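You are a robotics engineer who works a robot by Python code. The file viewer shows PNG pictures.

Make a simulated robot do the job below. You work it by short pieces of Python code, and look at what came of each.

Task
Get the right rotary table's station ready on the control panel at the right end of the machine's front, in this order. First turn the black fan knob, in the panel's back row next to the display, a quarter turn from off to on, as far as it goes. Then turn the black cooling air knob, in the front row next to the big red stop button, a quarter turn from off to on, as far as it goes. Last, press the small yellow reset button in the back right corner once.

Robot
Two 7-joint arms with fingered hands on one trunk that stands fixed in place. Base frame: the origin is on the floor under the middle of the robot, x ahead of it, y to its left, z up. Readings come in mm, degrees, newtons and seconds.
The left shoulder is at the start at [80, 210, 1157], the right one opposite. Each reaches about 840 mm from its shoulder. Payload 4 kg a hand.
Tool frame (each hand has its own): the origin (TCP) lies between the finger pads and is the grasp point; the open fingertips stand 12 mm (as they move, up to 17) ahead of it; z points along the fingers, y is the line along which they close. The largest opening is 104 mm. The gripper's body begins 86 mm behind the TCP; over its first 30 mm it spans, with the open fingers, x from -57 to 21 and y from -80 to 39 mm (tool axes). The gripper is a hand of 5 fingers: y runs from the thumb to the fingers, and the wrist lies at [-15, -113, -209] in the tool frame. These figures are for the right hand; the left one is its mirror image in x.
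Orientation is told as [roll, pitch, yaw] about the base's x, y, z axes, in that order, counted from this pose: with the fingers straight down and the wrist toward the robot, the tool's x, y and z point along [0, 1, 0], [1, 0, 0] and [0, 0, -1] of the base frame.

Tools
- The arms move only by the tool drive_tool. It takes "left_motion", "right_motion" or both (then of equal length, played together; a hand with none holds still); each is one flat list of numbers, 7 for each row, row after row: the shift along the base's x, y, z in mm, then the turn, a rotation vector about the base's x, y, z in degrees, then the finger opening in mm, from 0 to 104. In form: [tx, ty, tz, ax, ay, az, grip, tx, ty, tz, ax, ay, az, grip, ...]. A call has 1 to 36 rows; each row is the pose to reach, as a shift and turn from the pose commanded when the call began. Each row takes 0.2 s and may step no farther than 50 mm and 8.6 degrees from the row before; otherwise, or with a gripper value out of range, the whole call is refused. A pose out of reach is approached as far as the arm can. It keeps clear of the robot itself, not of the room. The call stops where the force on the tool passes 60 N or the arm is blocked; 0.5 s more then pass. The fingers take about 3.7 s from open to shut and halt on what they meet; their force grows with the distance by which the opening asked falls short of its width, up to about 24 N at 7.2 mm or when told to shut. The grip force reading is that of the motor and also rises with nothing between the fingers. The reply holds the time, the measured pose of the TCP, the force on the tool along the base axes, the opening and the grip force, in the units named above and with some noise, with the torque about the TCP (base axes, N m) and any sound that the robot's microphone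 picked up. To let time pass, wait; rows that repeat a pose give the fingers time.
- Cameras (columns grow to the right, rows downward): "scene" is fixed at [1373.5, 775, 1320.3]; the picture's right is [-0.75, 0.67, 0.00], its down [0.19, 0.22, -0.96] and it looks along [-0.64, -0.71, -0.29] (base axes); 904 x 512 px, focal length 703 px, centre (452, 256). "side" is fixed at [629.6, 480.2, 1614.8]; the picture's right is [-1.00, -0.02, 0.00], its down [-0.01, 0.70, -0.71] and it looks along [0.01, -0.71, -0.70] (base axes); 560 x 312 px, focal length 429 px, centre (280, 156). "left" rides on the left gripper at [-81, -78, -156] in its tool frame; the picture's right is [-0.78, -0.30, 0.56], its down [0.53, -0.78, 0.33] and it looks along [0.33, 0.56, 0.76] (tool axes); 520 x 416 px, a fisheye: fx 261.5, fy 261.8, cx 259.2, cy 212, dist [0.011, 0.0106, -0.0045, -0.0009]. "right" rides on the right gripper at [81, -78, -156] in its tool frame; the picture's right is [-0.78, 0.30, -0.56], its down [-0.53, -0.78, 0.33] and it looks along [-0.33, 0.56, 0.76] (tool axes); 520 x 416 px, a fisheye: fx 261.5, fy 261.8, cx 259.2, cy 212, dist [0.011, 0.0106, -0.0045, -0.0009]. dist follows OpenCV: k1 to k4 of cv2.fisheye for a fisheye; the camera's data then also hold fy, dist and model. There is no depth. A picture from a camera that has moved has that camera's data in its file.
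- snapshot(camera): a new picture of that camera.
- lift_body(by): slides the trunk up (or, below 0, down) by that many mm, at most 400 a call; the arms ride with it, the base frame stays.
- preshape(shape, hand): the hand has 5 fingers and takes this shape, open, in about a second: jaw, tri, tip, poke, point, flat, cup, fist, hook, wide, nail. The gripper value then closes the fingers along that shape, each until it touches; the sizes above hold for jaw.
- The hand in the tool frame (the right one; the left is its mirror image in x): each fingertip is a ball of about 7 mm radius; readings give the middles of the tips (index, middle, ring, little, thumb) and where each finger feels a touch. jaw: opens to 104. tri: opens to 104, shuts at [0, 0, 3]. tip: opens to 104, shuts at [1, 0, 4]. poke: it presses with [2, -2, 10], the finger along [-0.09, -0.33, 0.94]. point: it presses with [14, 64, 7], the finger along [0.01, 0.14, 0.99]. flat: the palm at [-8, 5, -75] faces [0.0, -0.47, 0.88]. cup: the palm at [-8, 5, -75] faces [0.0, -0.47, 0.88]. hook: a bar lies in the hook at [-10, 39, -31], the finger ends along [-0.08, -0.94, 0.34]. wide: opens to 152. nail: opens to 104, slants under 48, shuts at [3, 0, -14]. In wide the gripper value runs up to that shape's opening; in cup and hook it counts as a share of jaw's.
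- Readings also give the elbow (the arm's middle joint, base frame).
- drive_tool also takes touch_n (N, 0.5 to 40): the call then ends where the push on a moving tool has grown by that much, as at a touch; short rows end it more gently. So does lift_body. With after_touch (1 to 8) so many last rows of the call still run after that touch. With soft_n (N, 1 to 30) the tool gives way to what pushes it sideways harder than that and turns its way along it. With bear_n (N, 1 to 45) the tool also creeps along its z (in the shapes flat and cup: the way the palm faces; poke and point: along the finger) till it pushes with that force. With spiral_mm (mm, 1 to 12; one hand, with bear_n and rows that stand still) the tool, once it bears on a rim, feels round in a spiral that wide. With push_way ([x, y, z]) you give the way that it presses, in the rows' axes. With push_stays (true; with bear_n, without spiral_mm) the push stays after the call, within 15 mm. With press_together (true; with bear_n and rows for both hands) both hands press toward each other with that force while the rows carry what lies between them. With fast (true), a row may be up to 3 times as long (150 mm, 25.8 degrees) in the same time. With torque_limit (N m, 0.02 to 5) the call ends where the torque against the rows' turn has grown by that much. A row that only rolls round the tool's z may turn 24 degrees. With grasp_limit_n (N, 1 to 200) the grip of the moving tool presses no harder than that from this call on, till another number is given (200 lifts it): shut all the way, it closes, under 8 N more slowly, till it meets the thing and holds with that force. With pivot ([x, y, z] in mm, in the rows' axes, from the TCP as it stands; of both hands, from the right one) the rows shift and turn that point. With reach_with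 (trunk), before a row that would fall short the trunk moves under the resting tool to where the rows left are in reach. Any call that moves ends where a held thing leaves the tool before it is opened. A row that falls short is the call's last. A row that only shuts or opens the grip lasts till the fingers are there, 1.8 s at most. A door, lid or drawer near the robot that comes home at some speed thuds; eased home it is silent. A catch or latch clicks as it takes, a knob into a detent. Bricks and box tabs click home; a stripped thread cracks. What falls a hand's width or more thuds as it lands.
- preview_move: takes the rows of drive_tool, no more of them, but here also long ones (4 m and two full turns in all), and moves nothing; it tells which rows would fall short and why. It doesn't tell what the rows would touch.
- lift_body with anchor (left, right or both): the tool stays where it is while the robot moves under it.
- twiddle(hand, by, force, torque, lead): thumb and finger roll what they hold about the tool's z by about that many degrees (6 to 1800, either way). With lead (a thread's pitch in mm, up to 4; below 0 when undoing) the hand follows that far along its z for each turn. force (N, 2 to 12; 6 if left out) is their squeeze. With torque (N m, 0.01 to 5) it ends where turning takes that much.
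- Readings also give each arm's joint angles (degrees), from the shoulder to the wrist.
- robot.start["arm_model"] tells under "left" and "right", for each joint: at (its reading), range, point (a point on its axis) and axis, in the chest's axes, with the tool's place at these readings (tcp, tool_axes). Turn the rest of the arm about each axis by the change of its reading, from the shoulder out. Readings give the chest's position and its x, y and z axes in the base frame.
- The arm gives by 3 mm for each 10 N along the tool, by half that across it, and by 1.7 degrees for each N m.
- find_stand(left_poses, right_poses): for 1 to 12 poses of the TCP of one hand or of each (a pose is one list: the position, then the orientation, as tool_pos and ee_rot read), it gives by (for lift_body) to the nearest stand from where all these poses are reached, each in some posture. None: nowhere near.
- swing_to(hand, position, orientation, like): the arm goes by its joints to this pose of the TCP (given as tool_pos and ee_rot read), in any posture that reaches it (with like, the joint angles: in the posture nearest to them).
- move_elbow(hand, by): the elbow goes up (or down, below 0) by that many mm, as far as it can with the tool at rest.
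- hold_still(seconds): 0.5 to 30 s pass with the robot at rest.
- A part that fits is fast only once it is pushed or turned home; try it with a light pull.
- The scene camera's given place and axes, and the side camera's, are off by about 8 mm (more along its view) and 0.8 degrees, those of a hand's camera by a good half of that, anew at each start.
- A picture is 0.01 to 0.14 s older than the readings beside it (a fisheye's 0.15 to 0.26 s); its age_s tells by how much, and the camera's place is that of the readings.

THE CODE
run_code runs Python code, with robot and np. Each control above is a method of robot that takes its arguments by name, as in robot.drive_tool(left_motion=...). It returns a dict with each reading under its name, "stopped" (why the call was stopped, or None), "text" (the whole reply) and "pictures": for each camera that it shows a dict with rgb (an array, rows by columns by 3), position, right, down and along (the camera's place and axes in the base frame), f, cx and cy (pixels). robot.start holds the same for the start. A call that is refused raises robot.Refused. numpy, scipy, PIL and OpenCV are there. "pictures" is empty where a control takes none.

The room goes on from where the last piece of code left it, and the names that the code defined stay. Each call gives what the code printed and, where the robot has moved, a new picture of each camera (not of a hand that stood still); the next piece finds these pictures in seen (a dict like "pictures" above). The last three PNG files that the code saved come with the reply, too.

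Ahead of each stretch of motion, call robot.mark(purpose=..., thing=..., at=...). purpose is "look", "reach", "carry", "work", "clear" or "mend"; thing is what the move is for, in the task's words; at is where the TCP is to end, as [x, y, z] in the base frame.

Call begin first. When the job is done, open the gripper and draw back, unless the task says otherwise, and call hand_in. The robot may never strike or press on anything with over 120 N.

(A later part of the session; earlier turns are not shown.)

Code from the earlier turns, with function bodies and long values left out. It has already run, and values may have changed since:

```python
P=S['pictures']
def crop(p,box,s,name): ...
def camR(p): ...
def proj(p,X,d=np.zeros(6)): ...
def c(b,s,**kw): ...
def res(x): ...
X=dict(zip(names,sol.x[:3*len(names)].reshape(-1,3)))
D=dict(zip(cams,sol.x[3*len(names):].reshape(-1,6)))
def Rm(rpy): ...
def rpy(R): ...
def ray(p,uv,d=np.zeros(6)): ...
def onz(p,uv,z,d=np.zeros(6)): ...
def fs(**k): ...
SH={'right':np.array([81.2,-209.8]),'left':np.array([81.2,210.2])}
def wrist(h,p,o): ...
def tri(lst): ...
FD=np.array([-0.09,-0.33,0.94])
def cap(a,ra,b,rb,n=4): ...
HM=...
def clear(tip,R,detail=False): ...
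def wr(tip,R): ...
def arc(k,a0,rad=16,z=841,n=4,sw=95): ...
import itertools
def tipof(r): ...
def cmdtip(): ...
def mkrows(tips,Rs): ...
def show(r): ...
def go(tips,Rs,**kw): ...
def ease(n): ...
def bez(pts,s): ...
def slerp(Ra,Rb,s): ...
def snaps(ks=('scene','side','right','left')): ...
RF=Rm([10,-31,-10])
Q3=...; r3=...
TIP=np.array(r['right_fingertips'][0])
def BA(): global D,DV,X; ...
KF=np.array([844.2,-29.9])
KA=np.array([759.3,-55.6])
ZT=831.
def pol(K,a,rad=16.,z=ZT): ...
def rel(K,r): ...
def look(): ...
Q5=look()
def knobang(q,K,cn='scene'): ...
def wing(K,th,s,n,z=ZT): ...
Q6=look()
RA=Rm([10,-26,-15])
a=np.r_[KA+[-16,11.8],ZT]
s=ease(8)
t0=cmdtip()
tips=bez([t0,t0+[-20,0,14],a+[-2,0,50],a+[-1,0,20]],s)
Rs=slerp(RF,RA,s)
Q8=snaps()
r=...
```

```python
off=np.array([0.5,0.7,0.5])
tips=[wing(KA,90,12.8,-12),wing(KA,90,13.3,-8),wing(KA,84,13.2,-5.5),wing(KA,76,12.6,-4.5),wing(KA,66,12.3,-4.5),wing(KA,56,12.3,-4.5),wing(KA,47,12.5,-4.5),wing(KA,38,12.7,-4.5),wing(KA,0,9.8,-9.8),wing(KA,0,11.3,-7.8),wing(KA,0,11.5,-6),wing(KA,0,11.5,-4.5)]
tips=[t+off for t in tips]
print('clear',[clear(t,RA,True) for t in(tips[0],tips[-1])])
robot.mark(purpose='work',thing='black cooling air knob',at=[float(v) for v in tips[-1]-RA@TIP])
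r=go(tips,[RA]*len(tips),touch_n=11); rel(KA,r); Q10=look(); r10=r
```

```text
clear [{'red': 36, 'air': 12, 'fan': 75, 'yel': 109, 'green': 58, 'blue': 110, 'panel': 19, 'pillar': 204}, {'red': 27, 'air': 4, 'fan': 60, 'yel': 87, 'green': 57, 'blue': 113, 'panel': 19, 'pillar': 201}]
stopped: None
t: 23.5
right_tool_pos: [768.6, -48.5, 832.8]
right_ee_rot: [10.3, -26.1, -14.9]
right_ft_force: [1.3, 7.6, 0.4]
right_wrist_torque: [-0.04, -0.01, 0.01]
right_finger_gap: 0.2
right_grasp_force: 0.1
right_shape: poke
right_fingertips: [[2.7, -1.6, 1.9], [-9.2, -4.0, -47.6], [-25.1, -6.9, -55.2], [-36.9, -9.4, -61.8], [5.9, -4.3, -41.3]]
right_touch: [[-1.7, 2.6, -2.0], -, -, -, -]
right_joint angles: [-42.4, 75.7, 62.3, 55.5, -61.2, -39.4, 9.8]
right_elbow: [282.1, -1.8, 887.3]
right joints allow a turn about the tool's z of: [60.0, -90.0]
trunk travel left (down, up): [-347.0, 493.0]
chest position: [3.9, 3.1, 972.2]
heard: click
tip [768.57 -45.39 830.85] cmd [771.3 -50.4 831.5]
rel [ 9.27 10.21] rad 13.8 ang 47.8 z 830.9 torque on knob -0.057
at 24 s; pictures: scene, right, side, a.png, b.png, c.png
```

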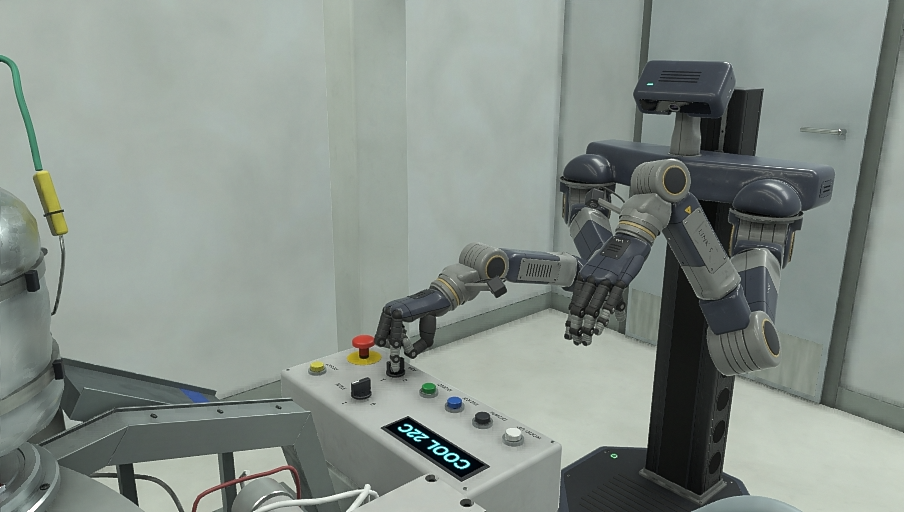

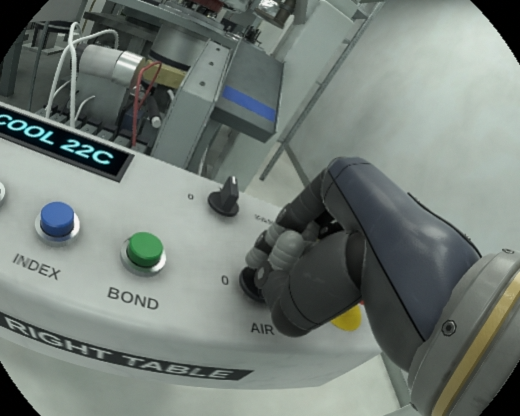

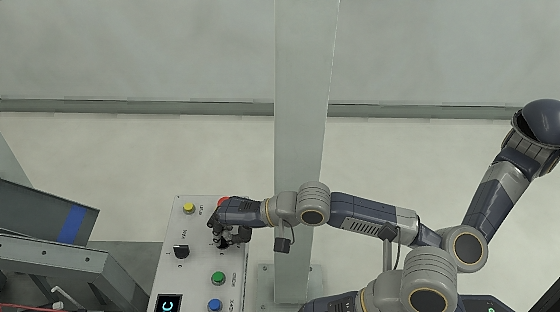

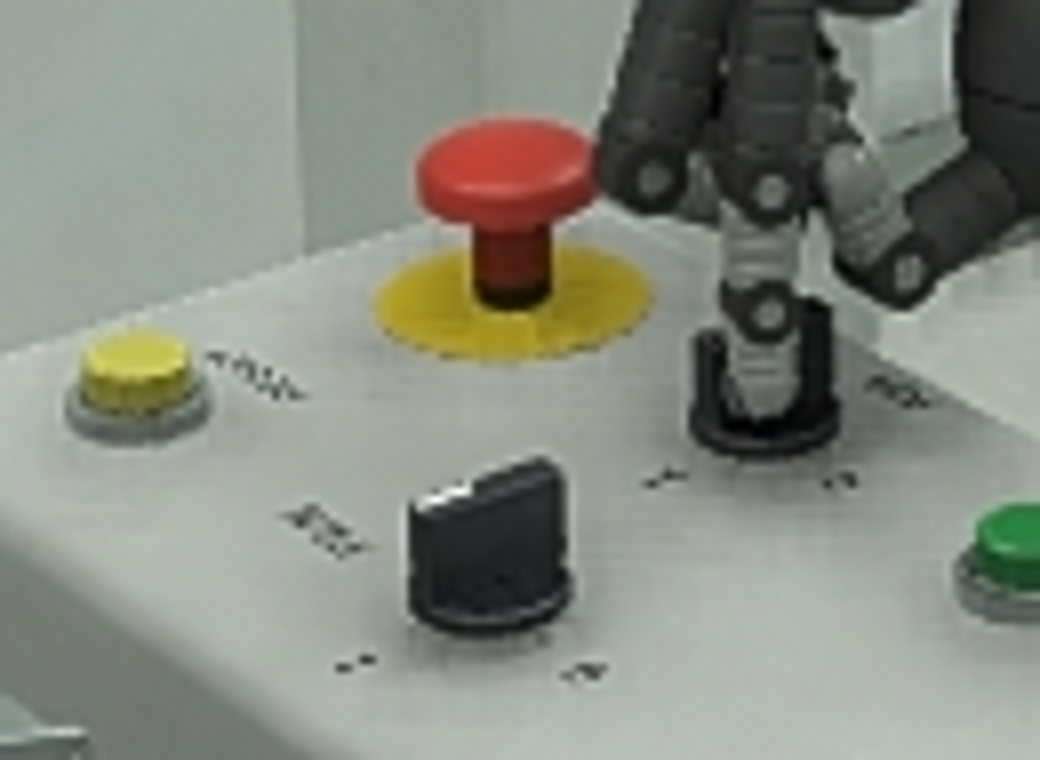

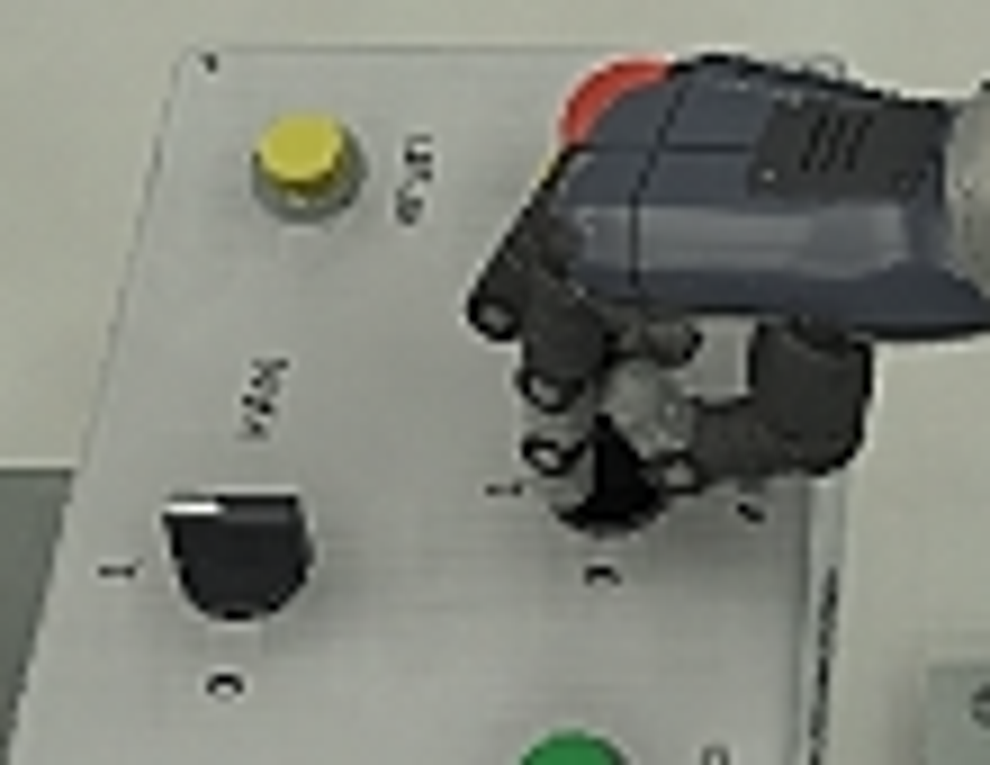

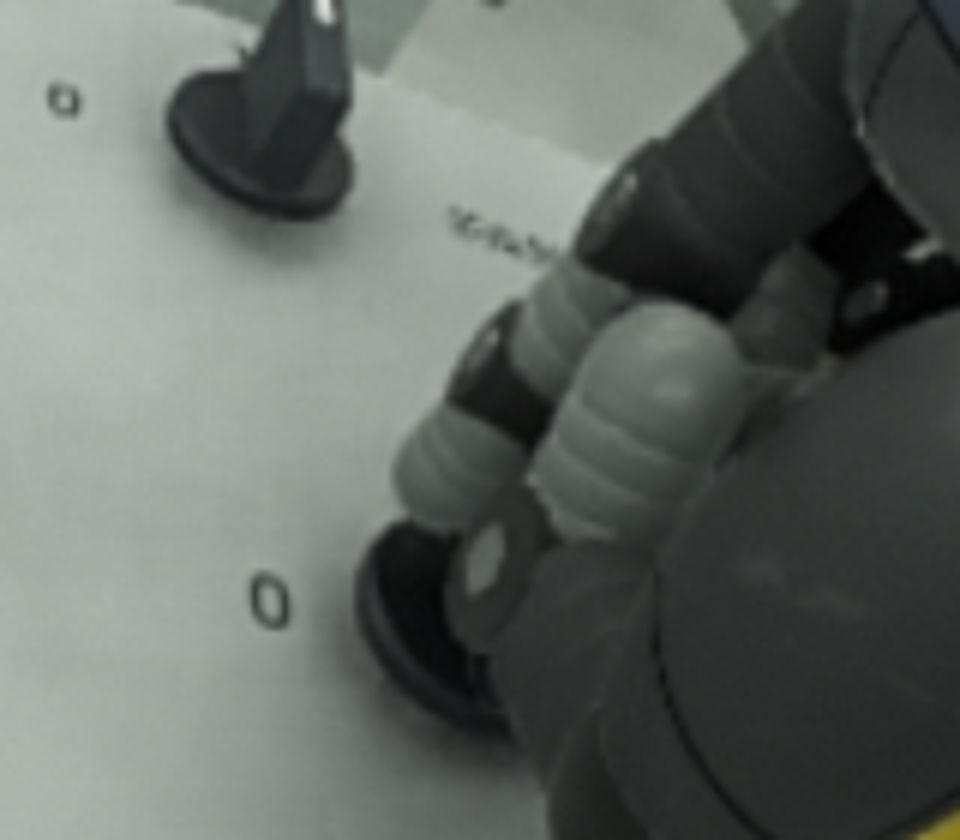

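```python
Tp=np.array(r3['right_tool_pos']);TR=Rm(r3['right_ee_rot'])
x,e=tri([ray(Q3['scene'],(305+995/9,310+200/9),D['scene']),ray(Q3['right'],(190+630/6,240+445/6),D['right'])])
tm=TR.T@(x-Tp); print('thumb mcp',tm,e,'r',23/261.5*np.linalg.norm(x-Q3['right']['position']),'ip disc',TR.T@(X['ip3']-Tp),'dip',TR.T@(X['dip3']-Tp),'pip',TR.T@(X['pip3']-Tp))
ip=TR.T@(X['ip3']-Tp)-[8,0,0]
HM=np.array(list(HM[:40])+cap([6,-4,-41],8,ip,10)+cap(ip,10,tm,12)+cap(tm,12,[2,-35,-90],17)+list(HM[52:]))
pt=np.r_[X['yel'][:2],824.7+7-8]
L=[]
for o in itertools.product(range(-10,36,5),range(-34,-7,2),range(-50,21,5)):
    R=Rm(o); f=R@FD; tilt=np.degrees(np.arccos(-f[2]))
    if tilt>22: continue
    d=np.linalg.norm(wr(pt+[0,0,15],R)-np.r_[SH['right'],972])
    if d>590: continue
    L.append((clear(pt,R,True)['red'],o,round(d),round(tilt)))
L.sort(reverse=True)
for l in L[:8]+[l for l in L if l[3]<=12][:5]: print(l,clear(pt,Rm(l[1]),True),Rm(l[1])@FD)
```

```text
thumb mcp [  1.81 -44.47 -55.68] [0.5, 0.5] r 11.652244291912458 ip disc [ 11.02 -21.71 -29.16] dip [ 10.77   7.66 -13.86] pip [ 14.31  15.82 -36.92]
code17:10: RuntimeWarning: invalid value encountered in arccos
  R=Rm(o); f=R@FD; tilt=np.degrees(np.arccos(-f[2]))
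Traceback (most recent call last):
  File "code17", line 14, in <module>
    L.append((clear(pt,R,True)['red'],o,round(d),round(tilt)))
                                                 ~~~~~^^^^^^
ValueError: cannot convert float NaN to integer
at 24 s; pictures: none, as the robot has not moved
```

```python
FD=FD/np.linalg.norm(FD)
L=[]
for o in itertools.product(range(-10,36,5),range(-34,-7,2),range(-50,21,5)):
    R=Rm(o); f=R@FD; tilt=np.degrees(np.arccos(min(1,-f[2])))
    if tilt>22: continue
    d=np.linalg.norm(wr(pt+[0,0,15],R)-np.r_[SH['right'],972])
    if d>590: continue
    L.append((clear(pt,R,True)['red'],o,round(d),round(tilt)))
L.sort(reverse=True)
for l in L[:8]+[l for l in L if l[3]<=12][:5]: print(l,clear(pt,Rm(l[1]),True),Rm(l[1])@FD)
print('red radius',[np.linalg.norm(onz(P['side'],np.array((140,180))+np.array(u)/7,841,D['side'])[:2]-X['red'][:2]) for u in((542,170),(664,170))])
```

```text
(12, (20, -34, 10), 588, 20) {'red': 12, 'air': 98, 'fan': 110, 'yel': 17, 'green': 181, 'blue': 239, 'panel': 3, 'pillar': -8} [ 0.19  0.27 -0.94]
(11, (25, -12, -25), 588, 20) {'red': 11, 'air': 74, 'fan': 97, 'yel': 16, 'green': 161, 'blue': 209, 'panel': 13, 'pillar': 81} [ 0.01  0.34 -0.94]
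(11, (25, -12, -30), 587, 20) {'red': 11, 'air': 70, 'fan': 95, 'yel': 16, 'green': 156, 'blue': 203, 'panel': 13, 'pillar': 96} [ 0.04  0.34 -0.94]
(11, (25, -12, -35), 588, 20) {'red': 11, 'air': 65, 'fan': 92, 'yel': 16, 'green': 152, 'blue': 197, 'panel': 13, 'pillar': 112} [ 0.07  0.34 -0.94]
(11, (25, -16, -45), 588, 19) {'red': 11, 'air': 53, 'fan': 84, 'yel': 16, 'green': 139, 'blue': 175, 'panel': 13, 'pillar': 147} [ 0.17  0.27 -0.95]
(11, (25, -22, -50), 588, 18) {'red': 11, 'air': 45, 'fan': 78, 'yel': 16, 'green': 121, 'blue': 153, 'panel': 9, 'pillar': 156} [ 0.26  0.18 -0.95]
(11, (25, -32, 5), 587, 22) {'red': 11, 'air': 98, 'fan': 112, 'yel': 16, 'green': 181, 'blue': 238, 'panel': 4, 'pillar': -8} [ 0.16  0.33 -0.93]
(11, (20, -14, -25), 590, 15) {'red': 11, 'air': 70, 'fan': 95, 'yel': 17, 'green': 156, 'blue': 194, 'panel': 15, 'pillar': 99} [ 0.01  0.26 -0.97]
(10, (10, -30, 15), 589, 11) {'red': 10, 'air': 96, 'fan': 104, 'yel': 18, 'green': 178, 'blue': 228, 'panel': 7, 'pillar': 10} [ 0.16  0.12 -0.98]
(9, (15, -26, -40), 590, 11) {'red': 9, 'air': 45, 'fan': 79, 'yel': 18, 'green': 104, 'blue': 135, 'panel': 9, 'pillar': 161} [ 0.19  0.05 -0.98]
(9, (5, -26, 15), 590, 7) {'red': 9, 'air': 93, 'fan': 100, 'yel': 18, 'green': 167, 'blue': 214, 'panel': 10, 'pillar': 29} [ 0.12  0.02 -0.99]
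(8, (15, -18, -10), 588, 9) {'red': 8, 'air': 78, 'fan': 100, 'yel': 18, 'green': 156, 'blue': 197, 'panel': 13, 'pillar': 72} [ 0.    0.16 -0.99]
(8, (15, -18, -15), 586, 9) {'red': 8, 'air': 73, 'fan': 97, 'yel': 18, 'green': 149, 'blue': 189, 'panel': 13, 'pillar': 87} [ 0.02  0.16 -0.99]
red radius [np.float64(20.22826571835796), np.float64(19.80403359598319)]
at 24 s; pictures: none, as the robot has not moved
```

```python
RY=Rm([23,-14,-33]); Y=np.array([849.2,-149.8])
print(clear(pt,RY,True),np.linalg.norm(wr(np.r_[Y,846],RY)-np.r_[SH['right'],972]))
t0=cmdtip(); up=np.array([770,-40,858.])
tA=bez([t0,t0+[0,13,0],t0+[0,12,4],up],np.arange(1,6)/5)
s=ease(10); hv=np.r_[Y,845.]
tB=bez([up,up+[15,-8,20],hv+[0,8,45],hv],s); RB=slerp(RA,RY,s*1.08)
print([round(clear(t,R)) for t,R in zip(tB,RB)])
pv=robot.preview_move(right_motion=mkrows(tA+tB+[np.r_[Y,820.]],[RA]*5+RB+[RY]))['text']; print(pv)
if pv.startswith('every row is in reach'):
    robot.mark(purpose='clear',thing='black cooling air knob',at=[float(v) for v in up-RA@TIP])
    r=go(tA,[RA]*5)
    robot.mark(purpose='reach',thing='small yellow reset button',at=[float(v) for v in np.r_[Y,832.]-RY@TIP])
    r=go(tB,RB); r11=r; Q11=look()
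    crop(Q11['right'],(160,190,400,416),4,'c.png')
```

```text
{'red': 10, 'air': 64, 'fan': 92, 'yel': 17, 'green': 151, 'blue': 190, 'panel': 14, 'pillar': 114} 587.4316390481811
[31, 34, 39, 44, 51, 49, 45, 39, 32, 29]
every row is in reach
right fingertips at the last pose, as now bent (base frame): [[847.0, -149.0, 820.0], [820.0, -168.0, 858.0], [808.0, -181.0, 859.0], [798.0, -191.0, 860.0], [829.0, -154.0, 859.0]]
stopped: None
t: 24.9
right_tool_pos: [766.3, -43.0, 858.5]
right_ee_rot: [10.2, -26.1, -15.2]
right_ft_force: [0.4, -0.6, -0.1]
right_wrist_torque: [-0.02, -0.01, 0.0]
right_finger_gap: 0.2
right_grasp_force: 0.0
right_shape: poke
right_fingertips: [[2.1, 0.9, 3.3], [-9.2, -4.0, -47.6], [-25.1, -6.9, -55.2], [-36.9, -9.4, -61.8], [5.9, -4.3, -41.3]]
right_joint angles: [-42.7, 78.2, 60.3, 55.2, -63.5, -42.3, 11.4]
right_elbow: [282.9, 0.4, 902.0]
right joints allow a turn about the tool's z of: [50.0, -90.0]
trunk travel left (down, up): [-347.0, 493.0]
chest position: [3.2, 0.9, 971.5]
tip [769.   -40.99 856.31] cmd [770. -40. 858.]
stopped: None
t: 27.4
right_tool_pos: [846.6, -154.2, 845.4]
right_ee_rot: [23.2, -14.2, -33.1]
right_ft_force: [-0.1, 0.1, -0.1]
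right_wrist_torque: [0.02, 0.0, 0.02]
right_finger_gap: 0.2
right_grasp_force: 0.1
right_shape: poke
right_fingertips: [[2.1, 0.9, 3.3], [-9.2, -4.0, -47.6], [-25.1, -6.9, -55.2], [-36.9, -9.4, -61.8], [5.9, -4.3, -41.3]]
right_joint angles: [-14.2, 87.9, 58.5, 19.3, -69.6, -42.9, 39.9]
right_elbow: [365.8, -120.0, 946.2]
right joints allow a turn about the tool's z of: [10.0, -50.0]
trunk travel left (down, up): [-347.0, 493.0]
chest position: [3.7, 0.5, 971.5]
tip [ 849.55 -152.27  843.48] cmd [ 849.2 -149.8  845. ]
at 27 s; pictures: scene, right, side, a.png, b.png, c.png
```

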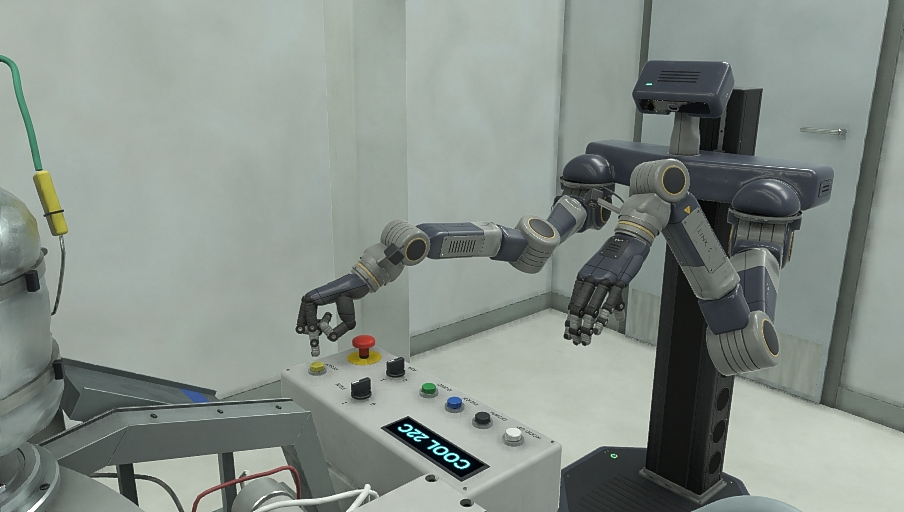

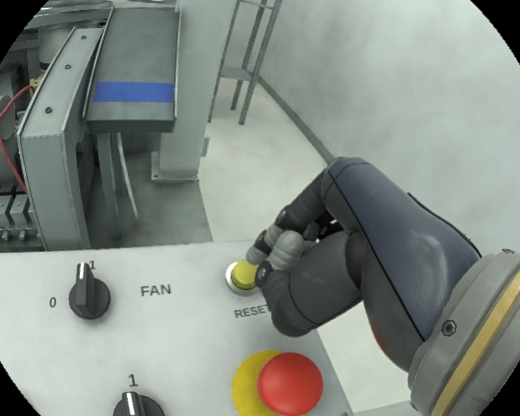

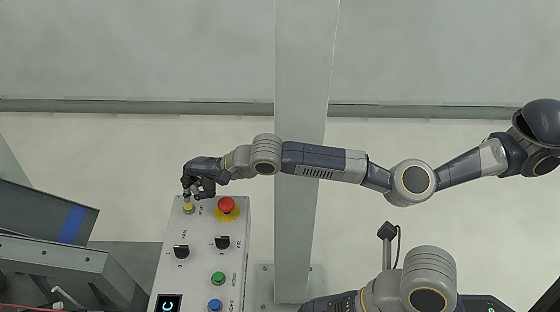

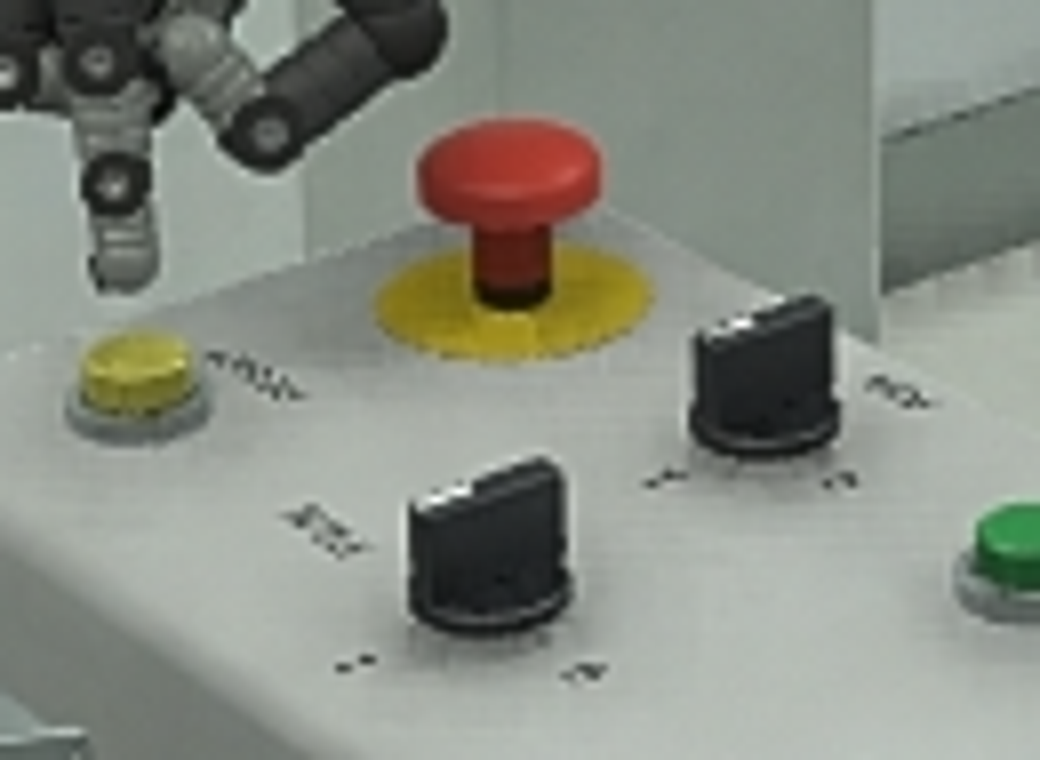

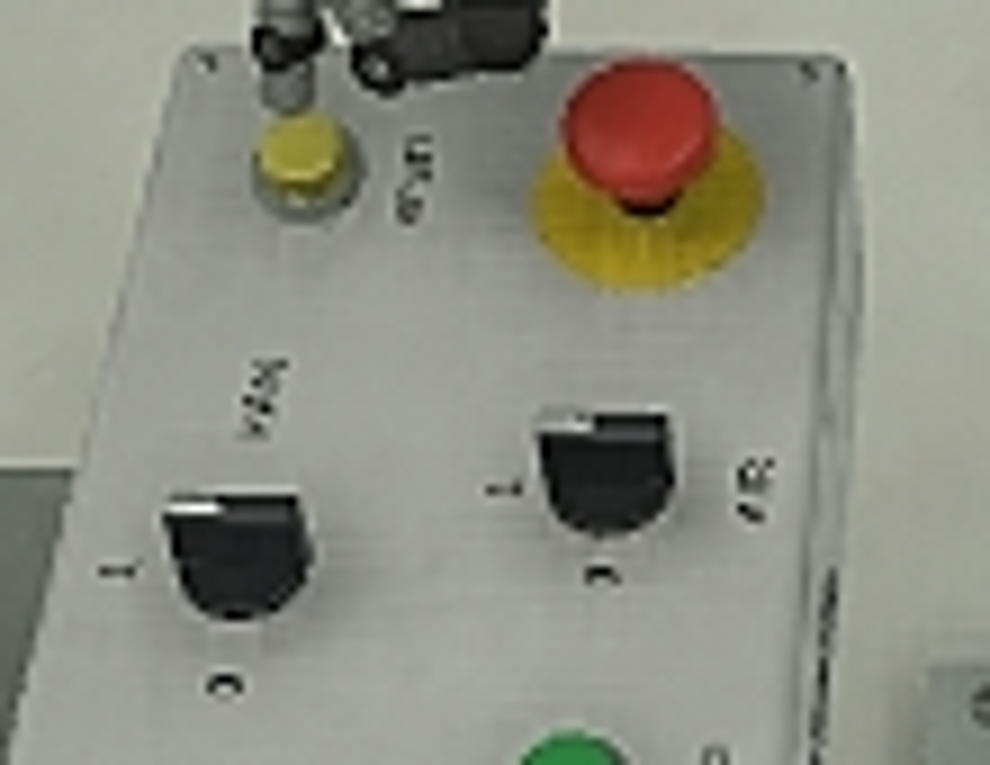

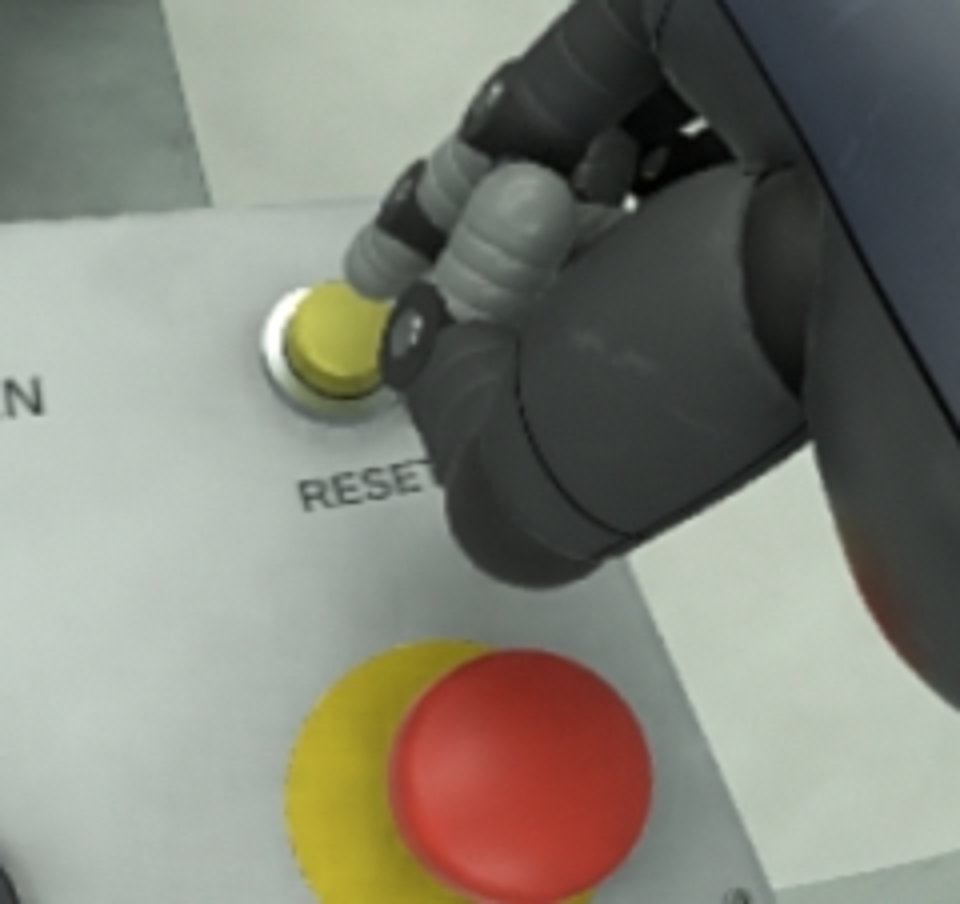

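```python
Yc=Y+[-0.6,2.4]
tips=[np.r_[Y+[-0.3,1.2],841.5],np.r_[Yc,837.5]]+[np.r_[Yc,z] for z in(834.5,832,830,828,826.3,824.8,823.5)]
robot.mark(purpose='work',thing='small yellow reset button',at=[float(v) for v in tips[-1]-RY@TIP])
r=go(tips,[RY]*len(tips),touch_n=8); r12=r
q=r['pictures']; print(list(q))
if 'scene' in q: crop(q['scene'],(285,300,505,490),5,'a.png')
if 'right' in q: crop(q['right'],(160,190,400,416),4,'c.png')
```

```text
stopped: None
t: 29.7
right_tool_pos: [848.2, -150.8, 828.0]
right_ee_rot: [23.4, -14.5, -33.2]
right_ft_force: [1.2, -0.1, 8.1]
right_wrist_torque: [0.0, -0.06, 0.01]
right_finger_gap: 0.2
right_grasp_force: 0.1
right_shape: poke
right_fingertips: [[1.8, -1.4, 2.9], [-9.2, -4.0, -47.6], [-25.1, -6.9, -55.2], [-36.9, -9.4, -61.8], [5.9, -4.3, -41.3]]
right_touch: [[-3.0, 3.2, 8.3], -, -, -, -]
right_joint angles: [-14.8, 85.6, 58.2, 20.2, -69.1, -41.0, 40.3]
right_elbow: [363.2, -118.0, 936.6]
right joints allow a turn about the tool's z of: [10.0, -50.0]
trunk travel left (down, up): [-347.0, 493.0]
chest position: [2.9, 0.8, 971.6]
heard: click
tip [ 849.01 -147.98  825.76] cmd [ 848.6 -147.4  823.5]
[]
at 30 s; pictures: scene, right, side
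```

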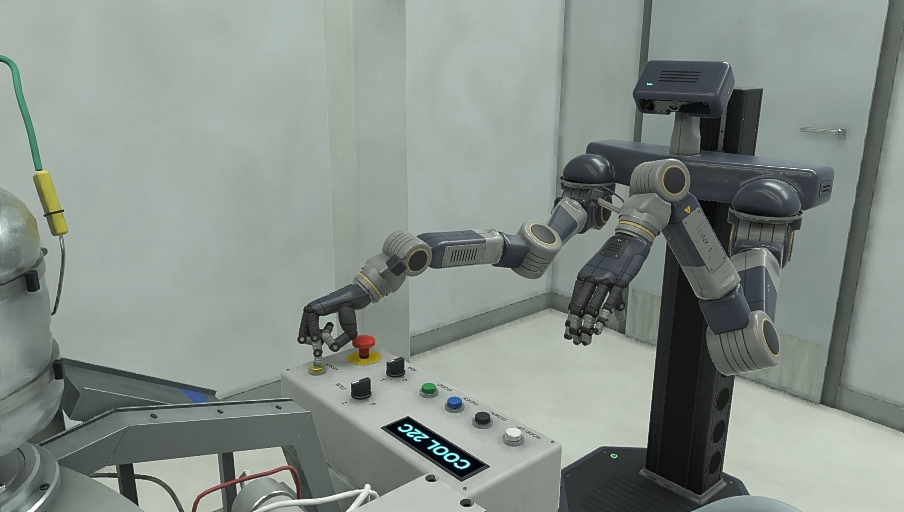

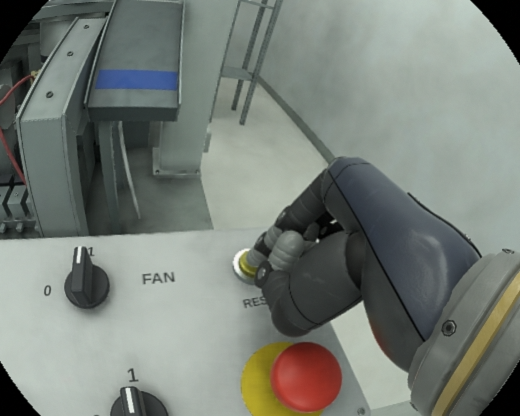

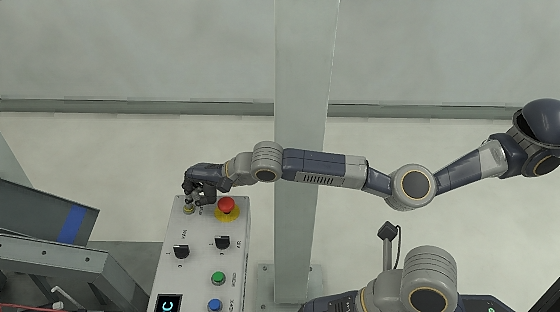

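```python
crop(seen['scene'],(290,310,420,410),8,'c.png')
t0=cmdtip(); end=np.array([665,-125,975.]); RE=Rm([10,-14,-20])
s=ease(14)
tips=bez([t0,t0+[0,0,70],t0+[-25,3,125],end],s); Rs=slerp(RY,RE,(s-0.25)/0.75)
print([clear(t,R,True)['red'] for t,R in zip(tips,Rs)],min(clear(t,R,True)['pillar'] for t,R in zip(tips,Rs)))
pv=robot.preview_move(right_motion=mkrows(tips,Rs))['text']; print(pv)
if pv.startswith('every row is in reach'):
    robot.mark(purpose='clear',thing='small yellow reset button',at=[float(v) for v in end-RE@TIP])
    r=go(tips,Rs)
    if r['stopped'] is None:
        r=robot.preshape(shape='jaw',hand='right'); show(r)
q=snaps(); crop(q['scene'],(270,320,570,512),4,'a.png'); crop(q['left'],(210,0,470,180),5,'b.png')
```

```text
[13, 20, 31, 43, 56, 70, 85, 101, 114, 128, 142, 155, 164, 168] 108
every row is in reach
right fingertips at the last pose, as now bent (base frame): [[663.0, -126.0, 974.0], [643.0, -139.0, 1019.0], [633.0, -154.0, 1023.0], [626.0, -165.0, 1027.0], [649.0, -124.0, 1016.0]]
stopped: None
t: 33.0
right_tool_pos: [662.1, -127.5, 976.1]
right_ee_rot: [10.4, -14.2, -20.1]
right_ft_force: [0.3, 0.3, 0.0]
right_wrist_torque: [0.01, -0.03, -0.01]
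right_finger_gap: 0.2
right_grasp_force: 0.0
right_shape: poke
right_fingertips: [[3.0, -0.1, 2.8], [-9.2, -4.0, -47.6], [-25.1, -6.9, -55.2], [-36.9, -9.4, -61.8], [5.9, -4.3, -41.3]]
right_joint angles: [-45.7, 94.7, 57.9, 74.3, -69.9, -72.0, -4.1]
right_elbow: [277.1, 19.9, 986.1]
right joints allow a turn about the tool's z of: [80.0, -120.0]
trunk travel left (down, up): [-347.0, 493.0]
chest position: [3.2, 0.8, 971.5]
tip [ 663.71 -124.41  973.93] cmd [ 665. -125.  975.]
stopped: None
t: 33.9
right_tool_pos: [662.2, -128.0, 976.5]
right_ee_rot: [10.5, -14.2, -20.2]
right_ft_force: [0.4, 0.0, -0.4]
right_wrist_torque: [0.03, 0.0, 0.01]
right_finger_gap: 93.8
right_grasp_force: 0.1
right_shape: jaw
right_fingertips: [[5.1, 53.5, 4.2], [-12.0, 52.2, 4.6], [-28.3, 55.1, 0.6], [-43.8, 49.7, -15.5], [1.0, -55.8, 3.0]]
right_joint angles: [-45.6, 94.8, 57.9, 74.2, -69.9, -72.1, -4.1]
right_elbow: [278.0, 15.7, 986.1]
trunk travel left (down, up): [-347.0, 493.0]
chest position: [3.2, 0.8, 971.5]
tip [ 713.61 -140.76  986.52] cmd [ 665. -125.  975.]
at 35 s; pictures: scene, right, side, c.png, a.png, b.png
```

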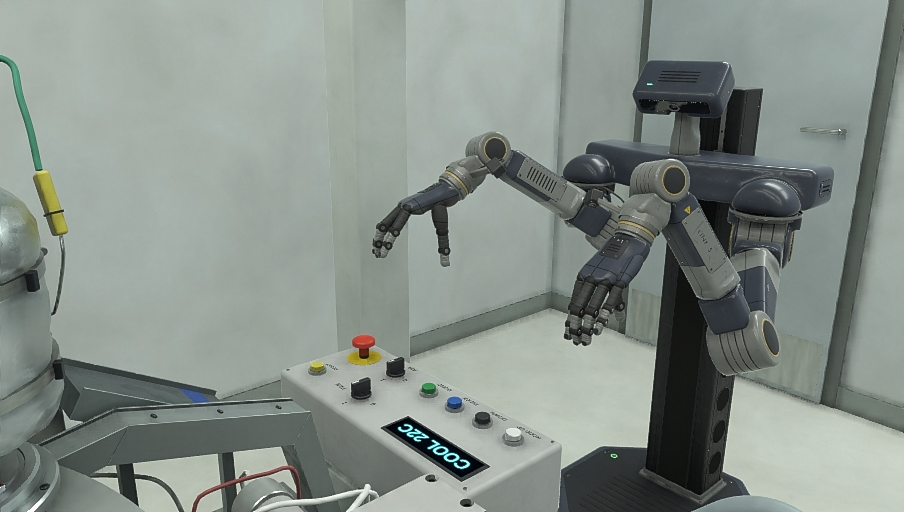

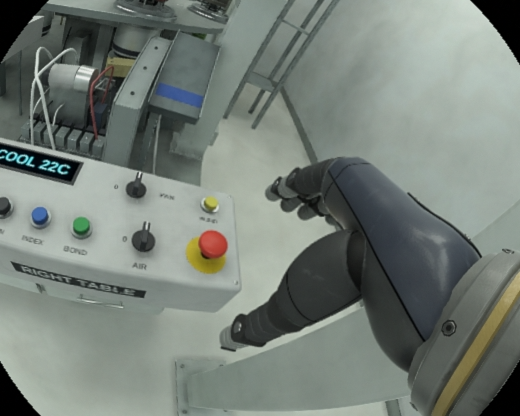

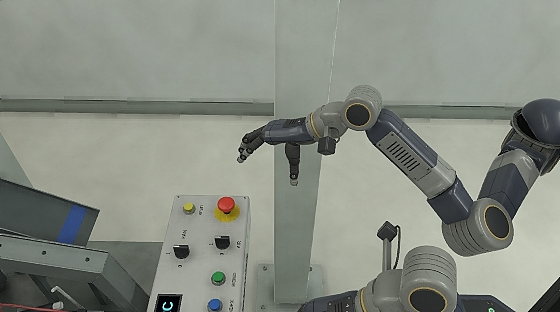

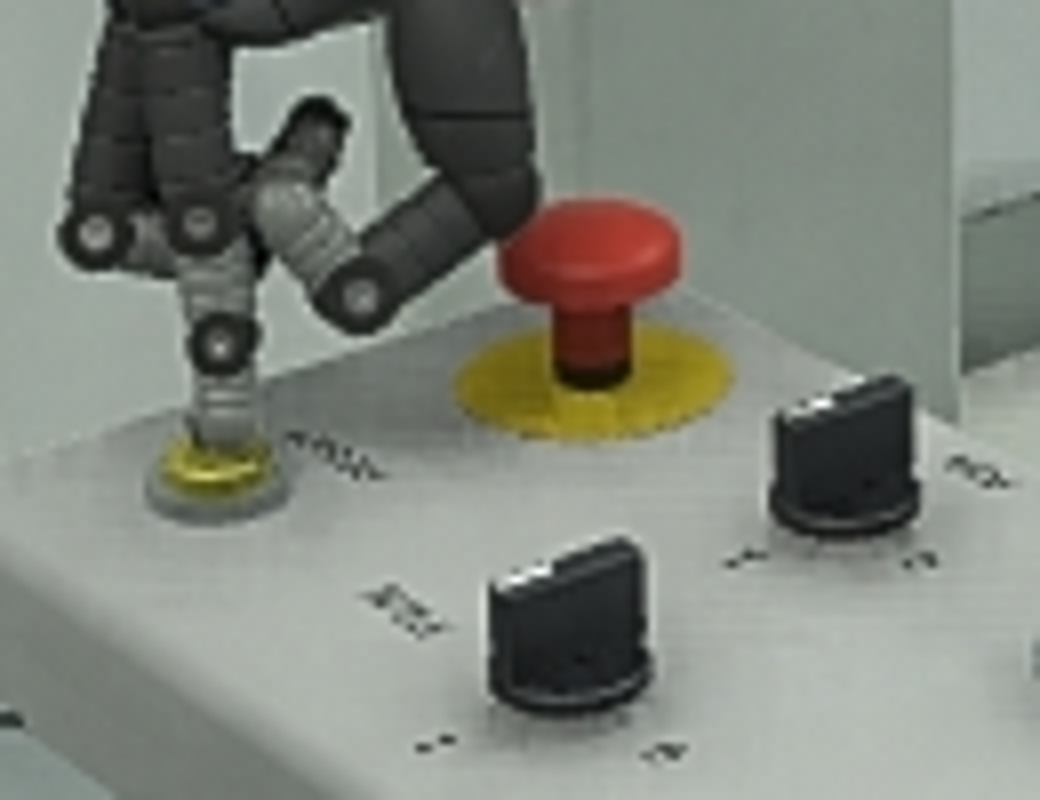

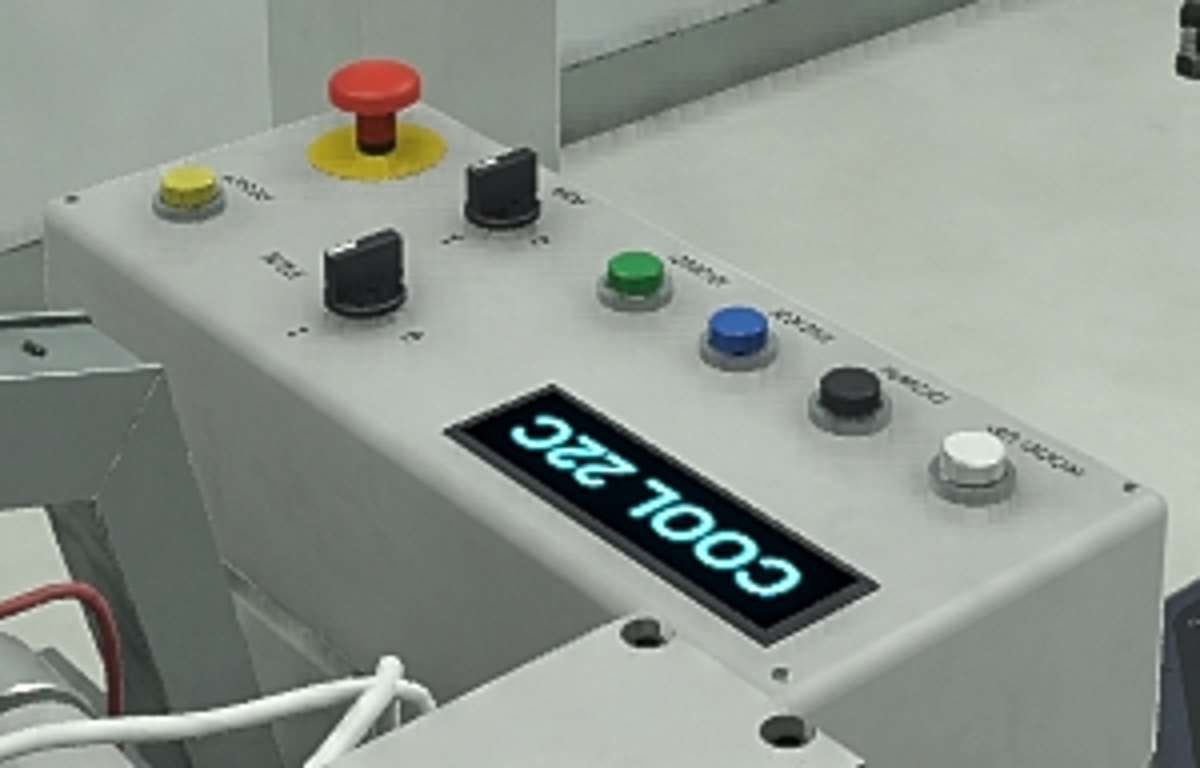

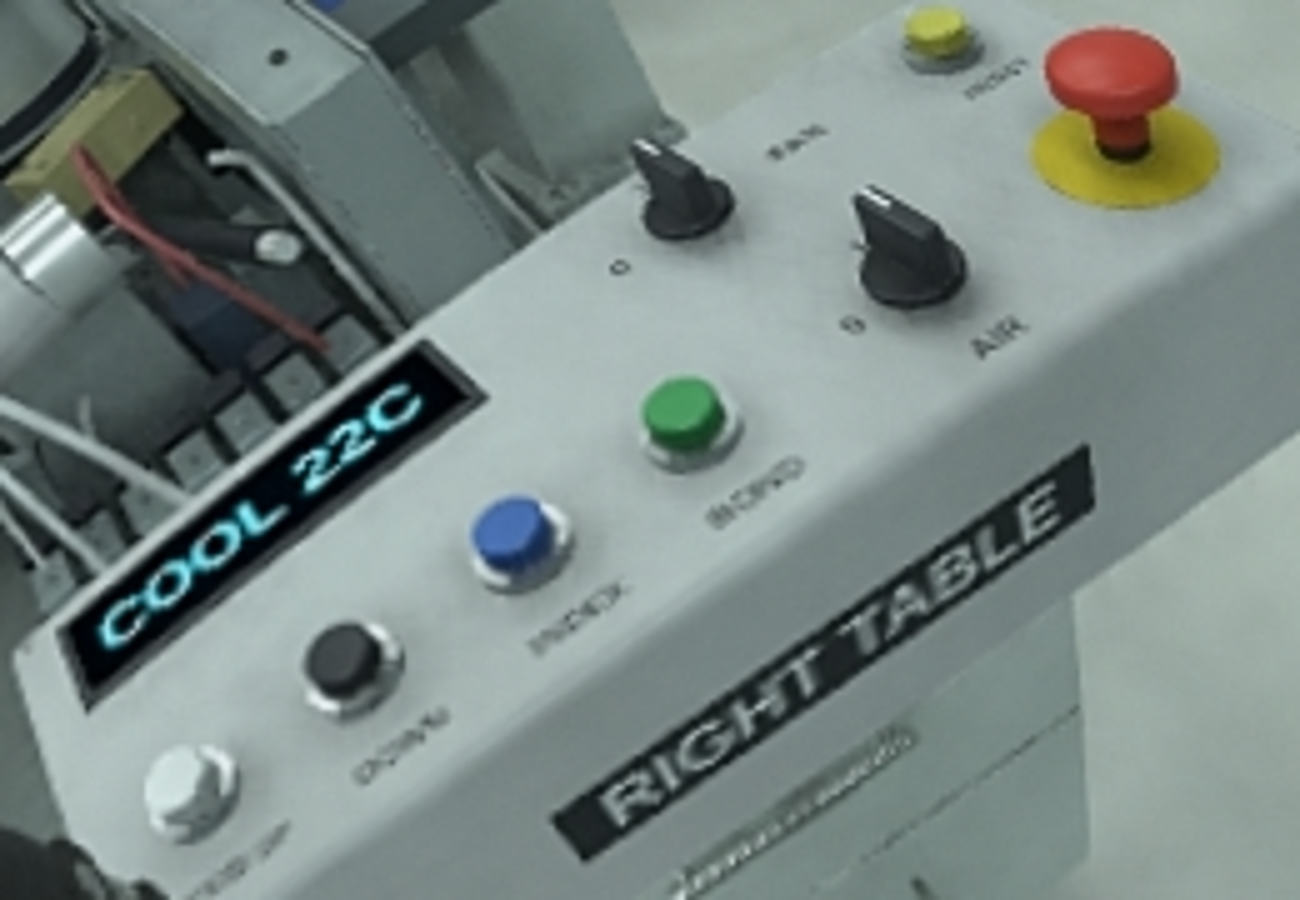

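Request:
hand_in()

```text
Handed in.
```

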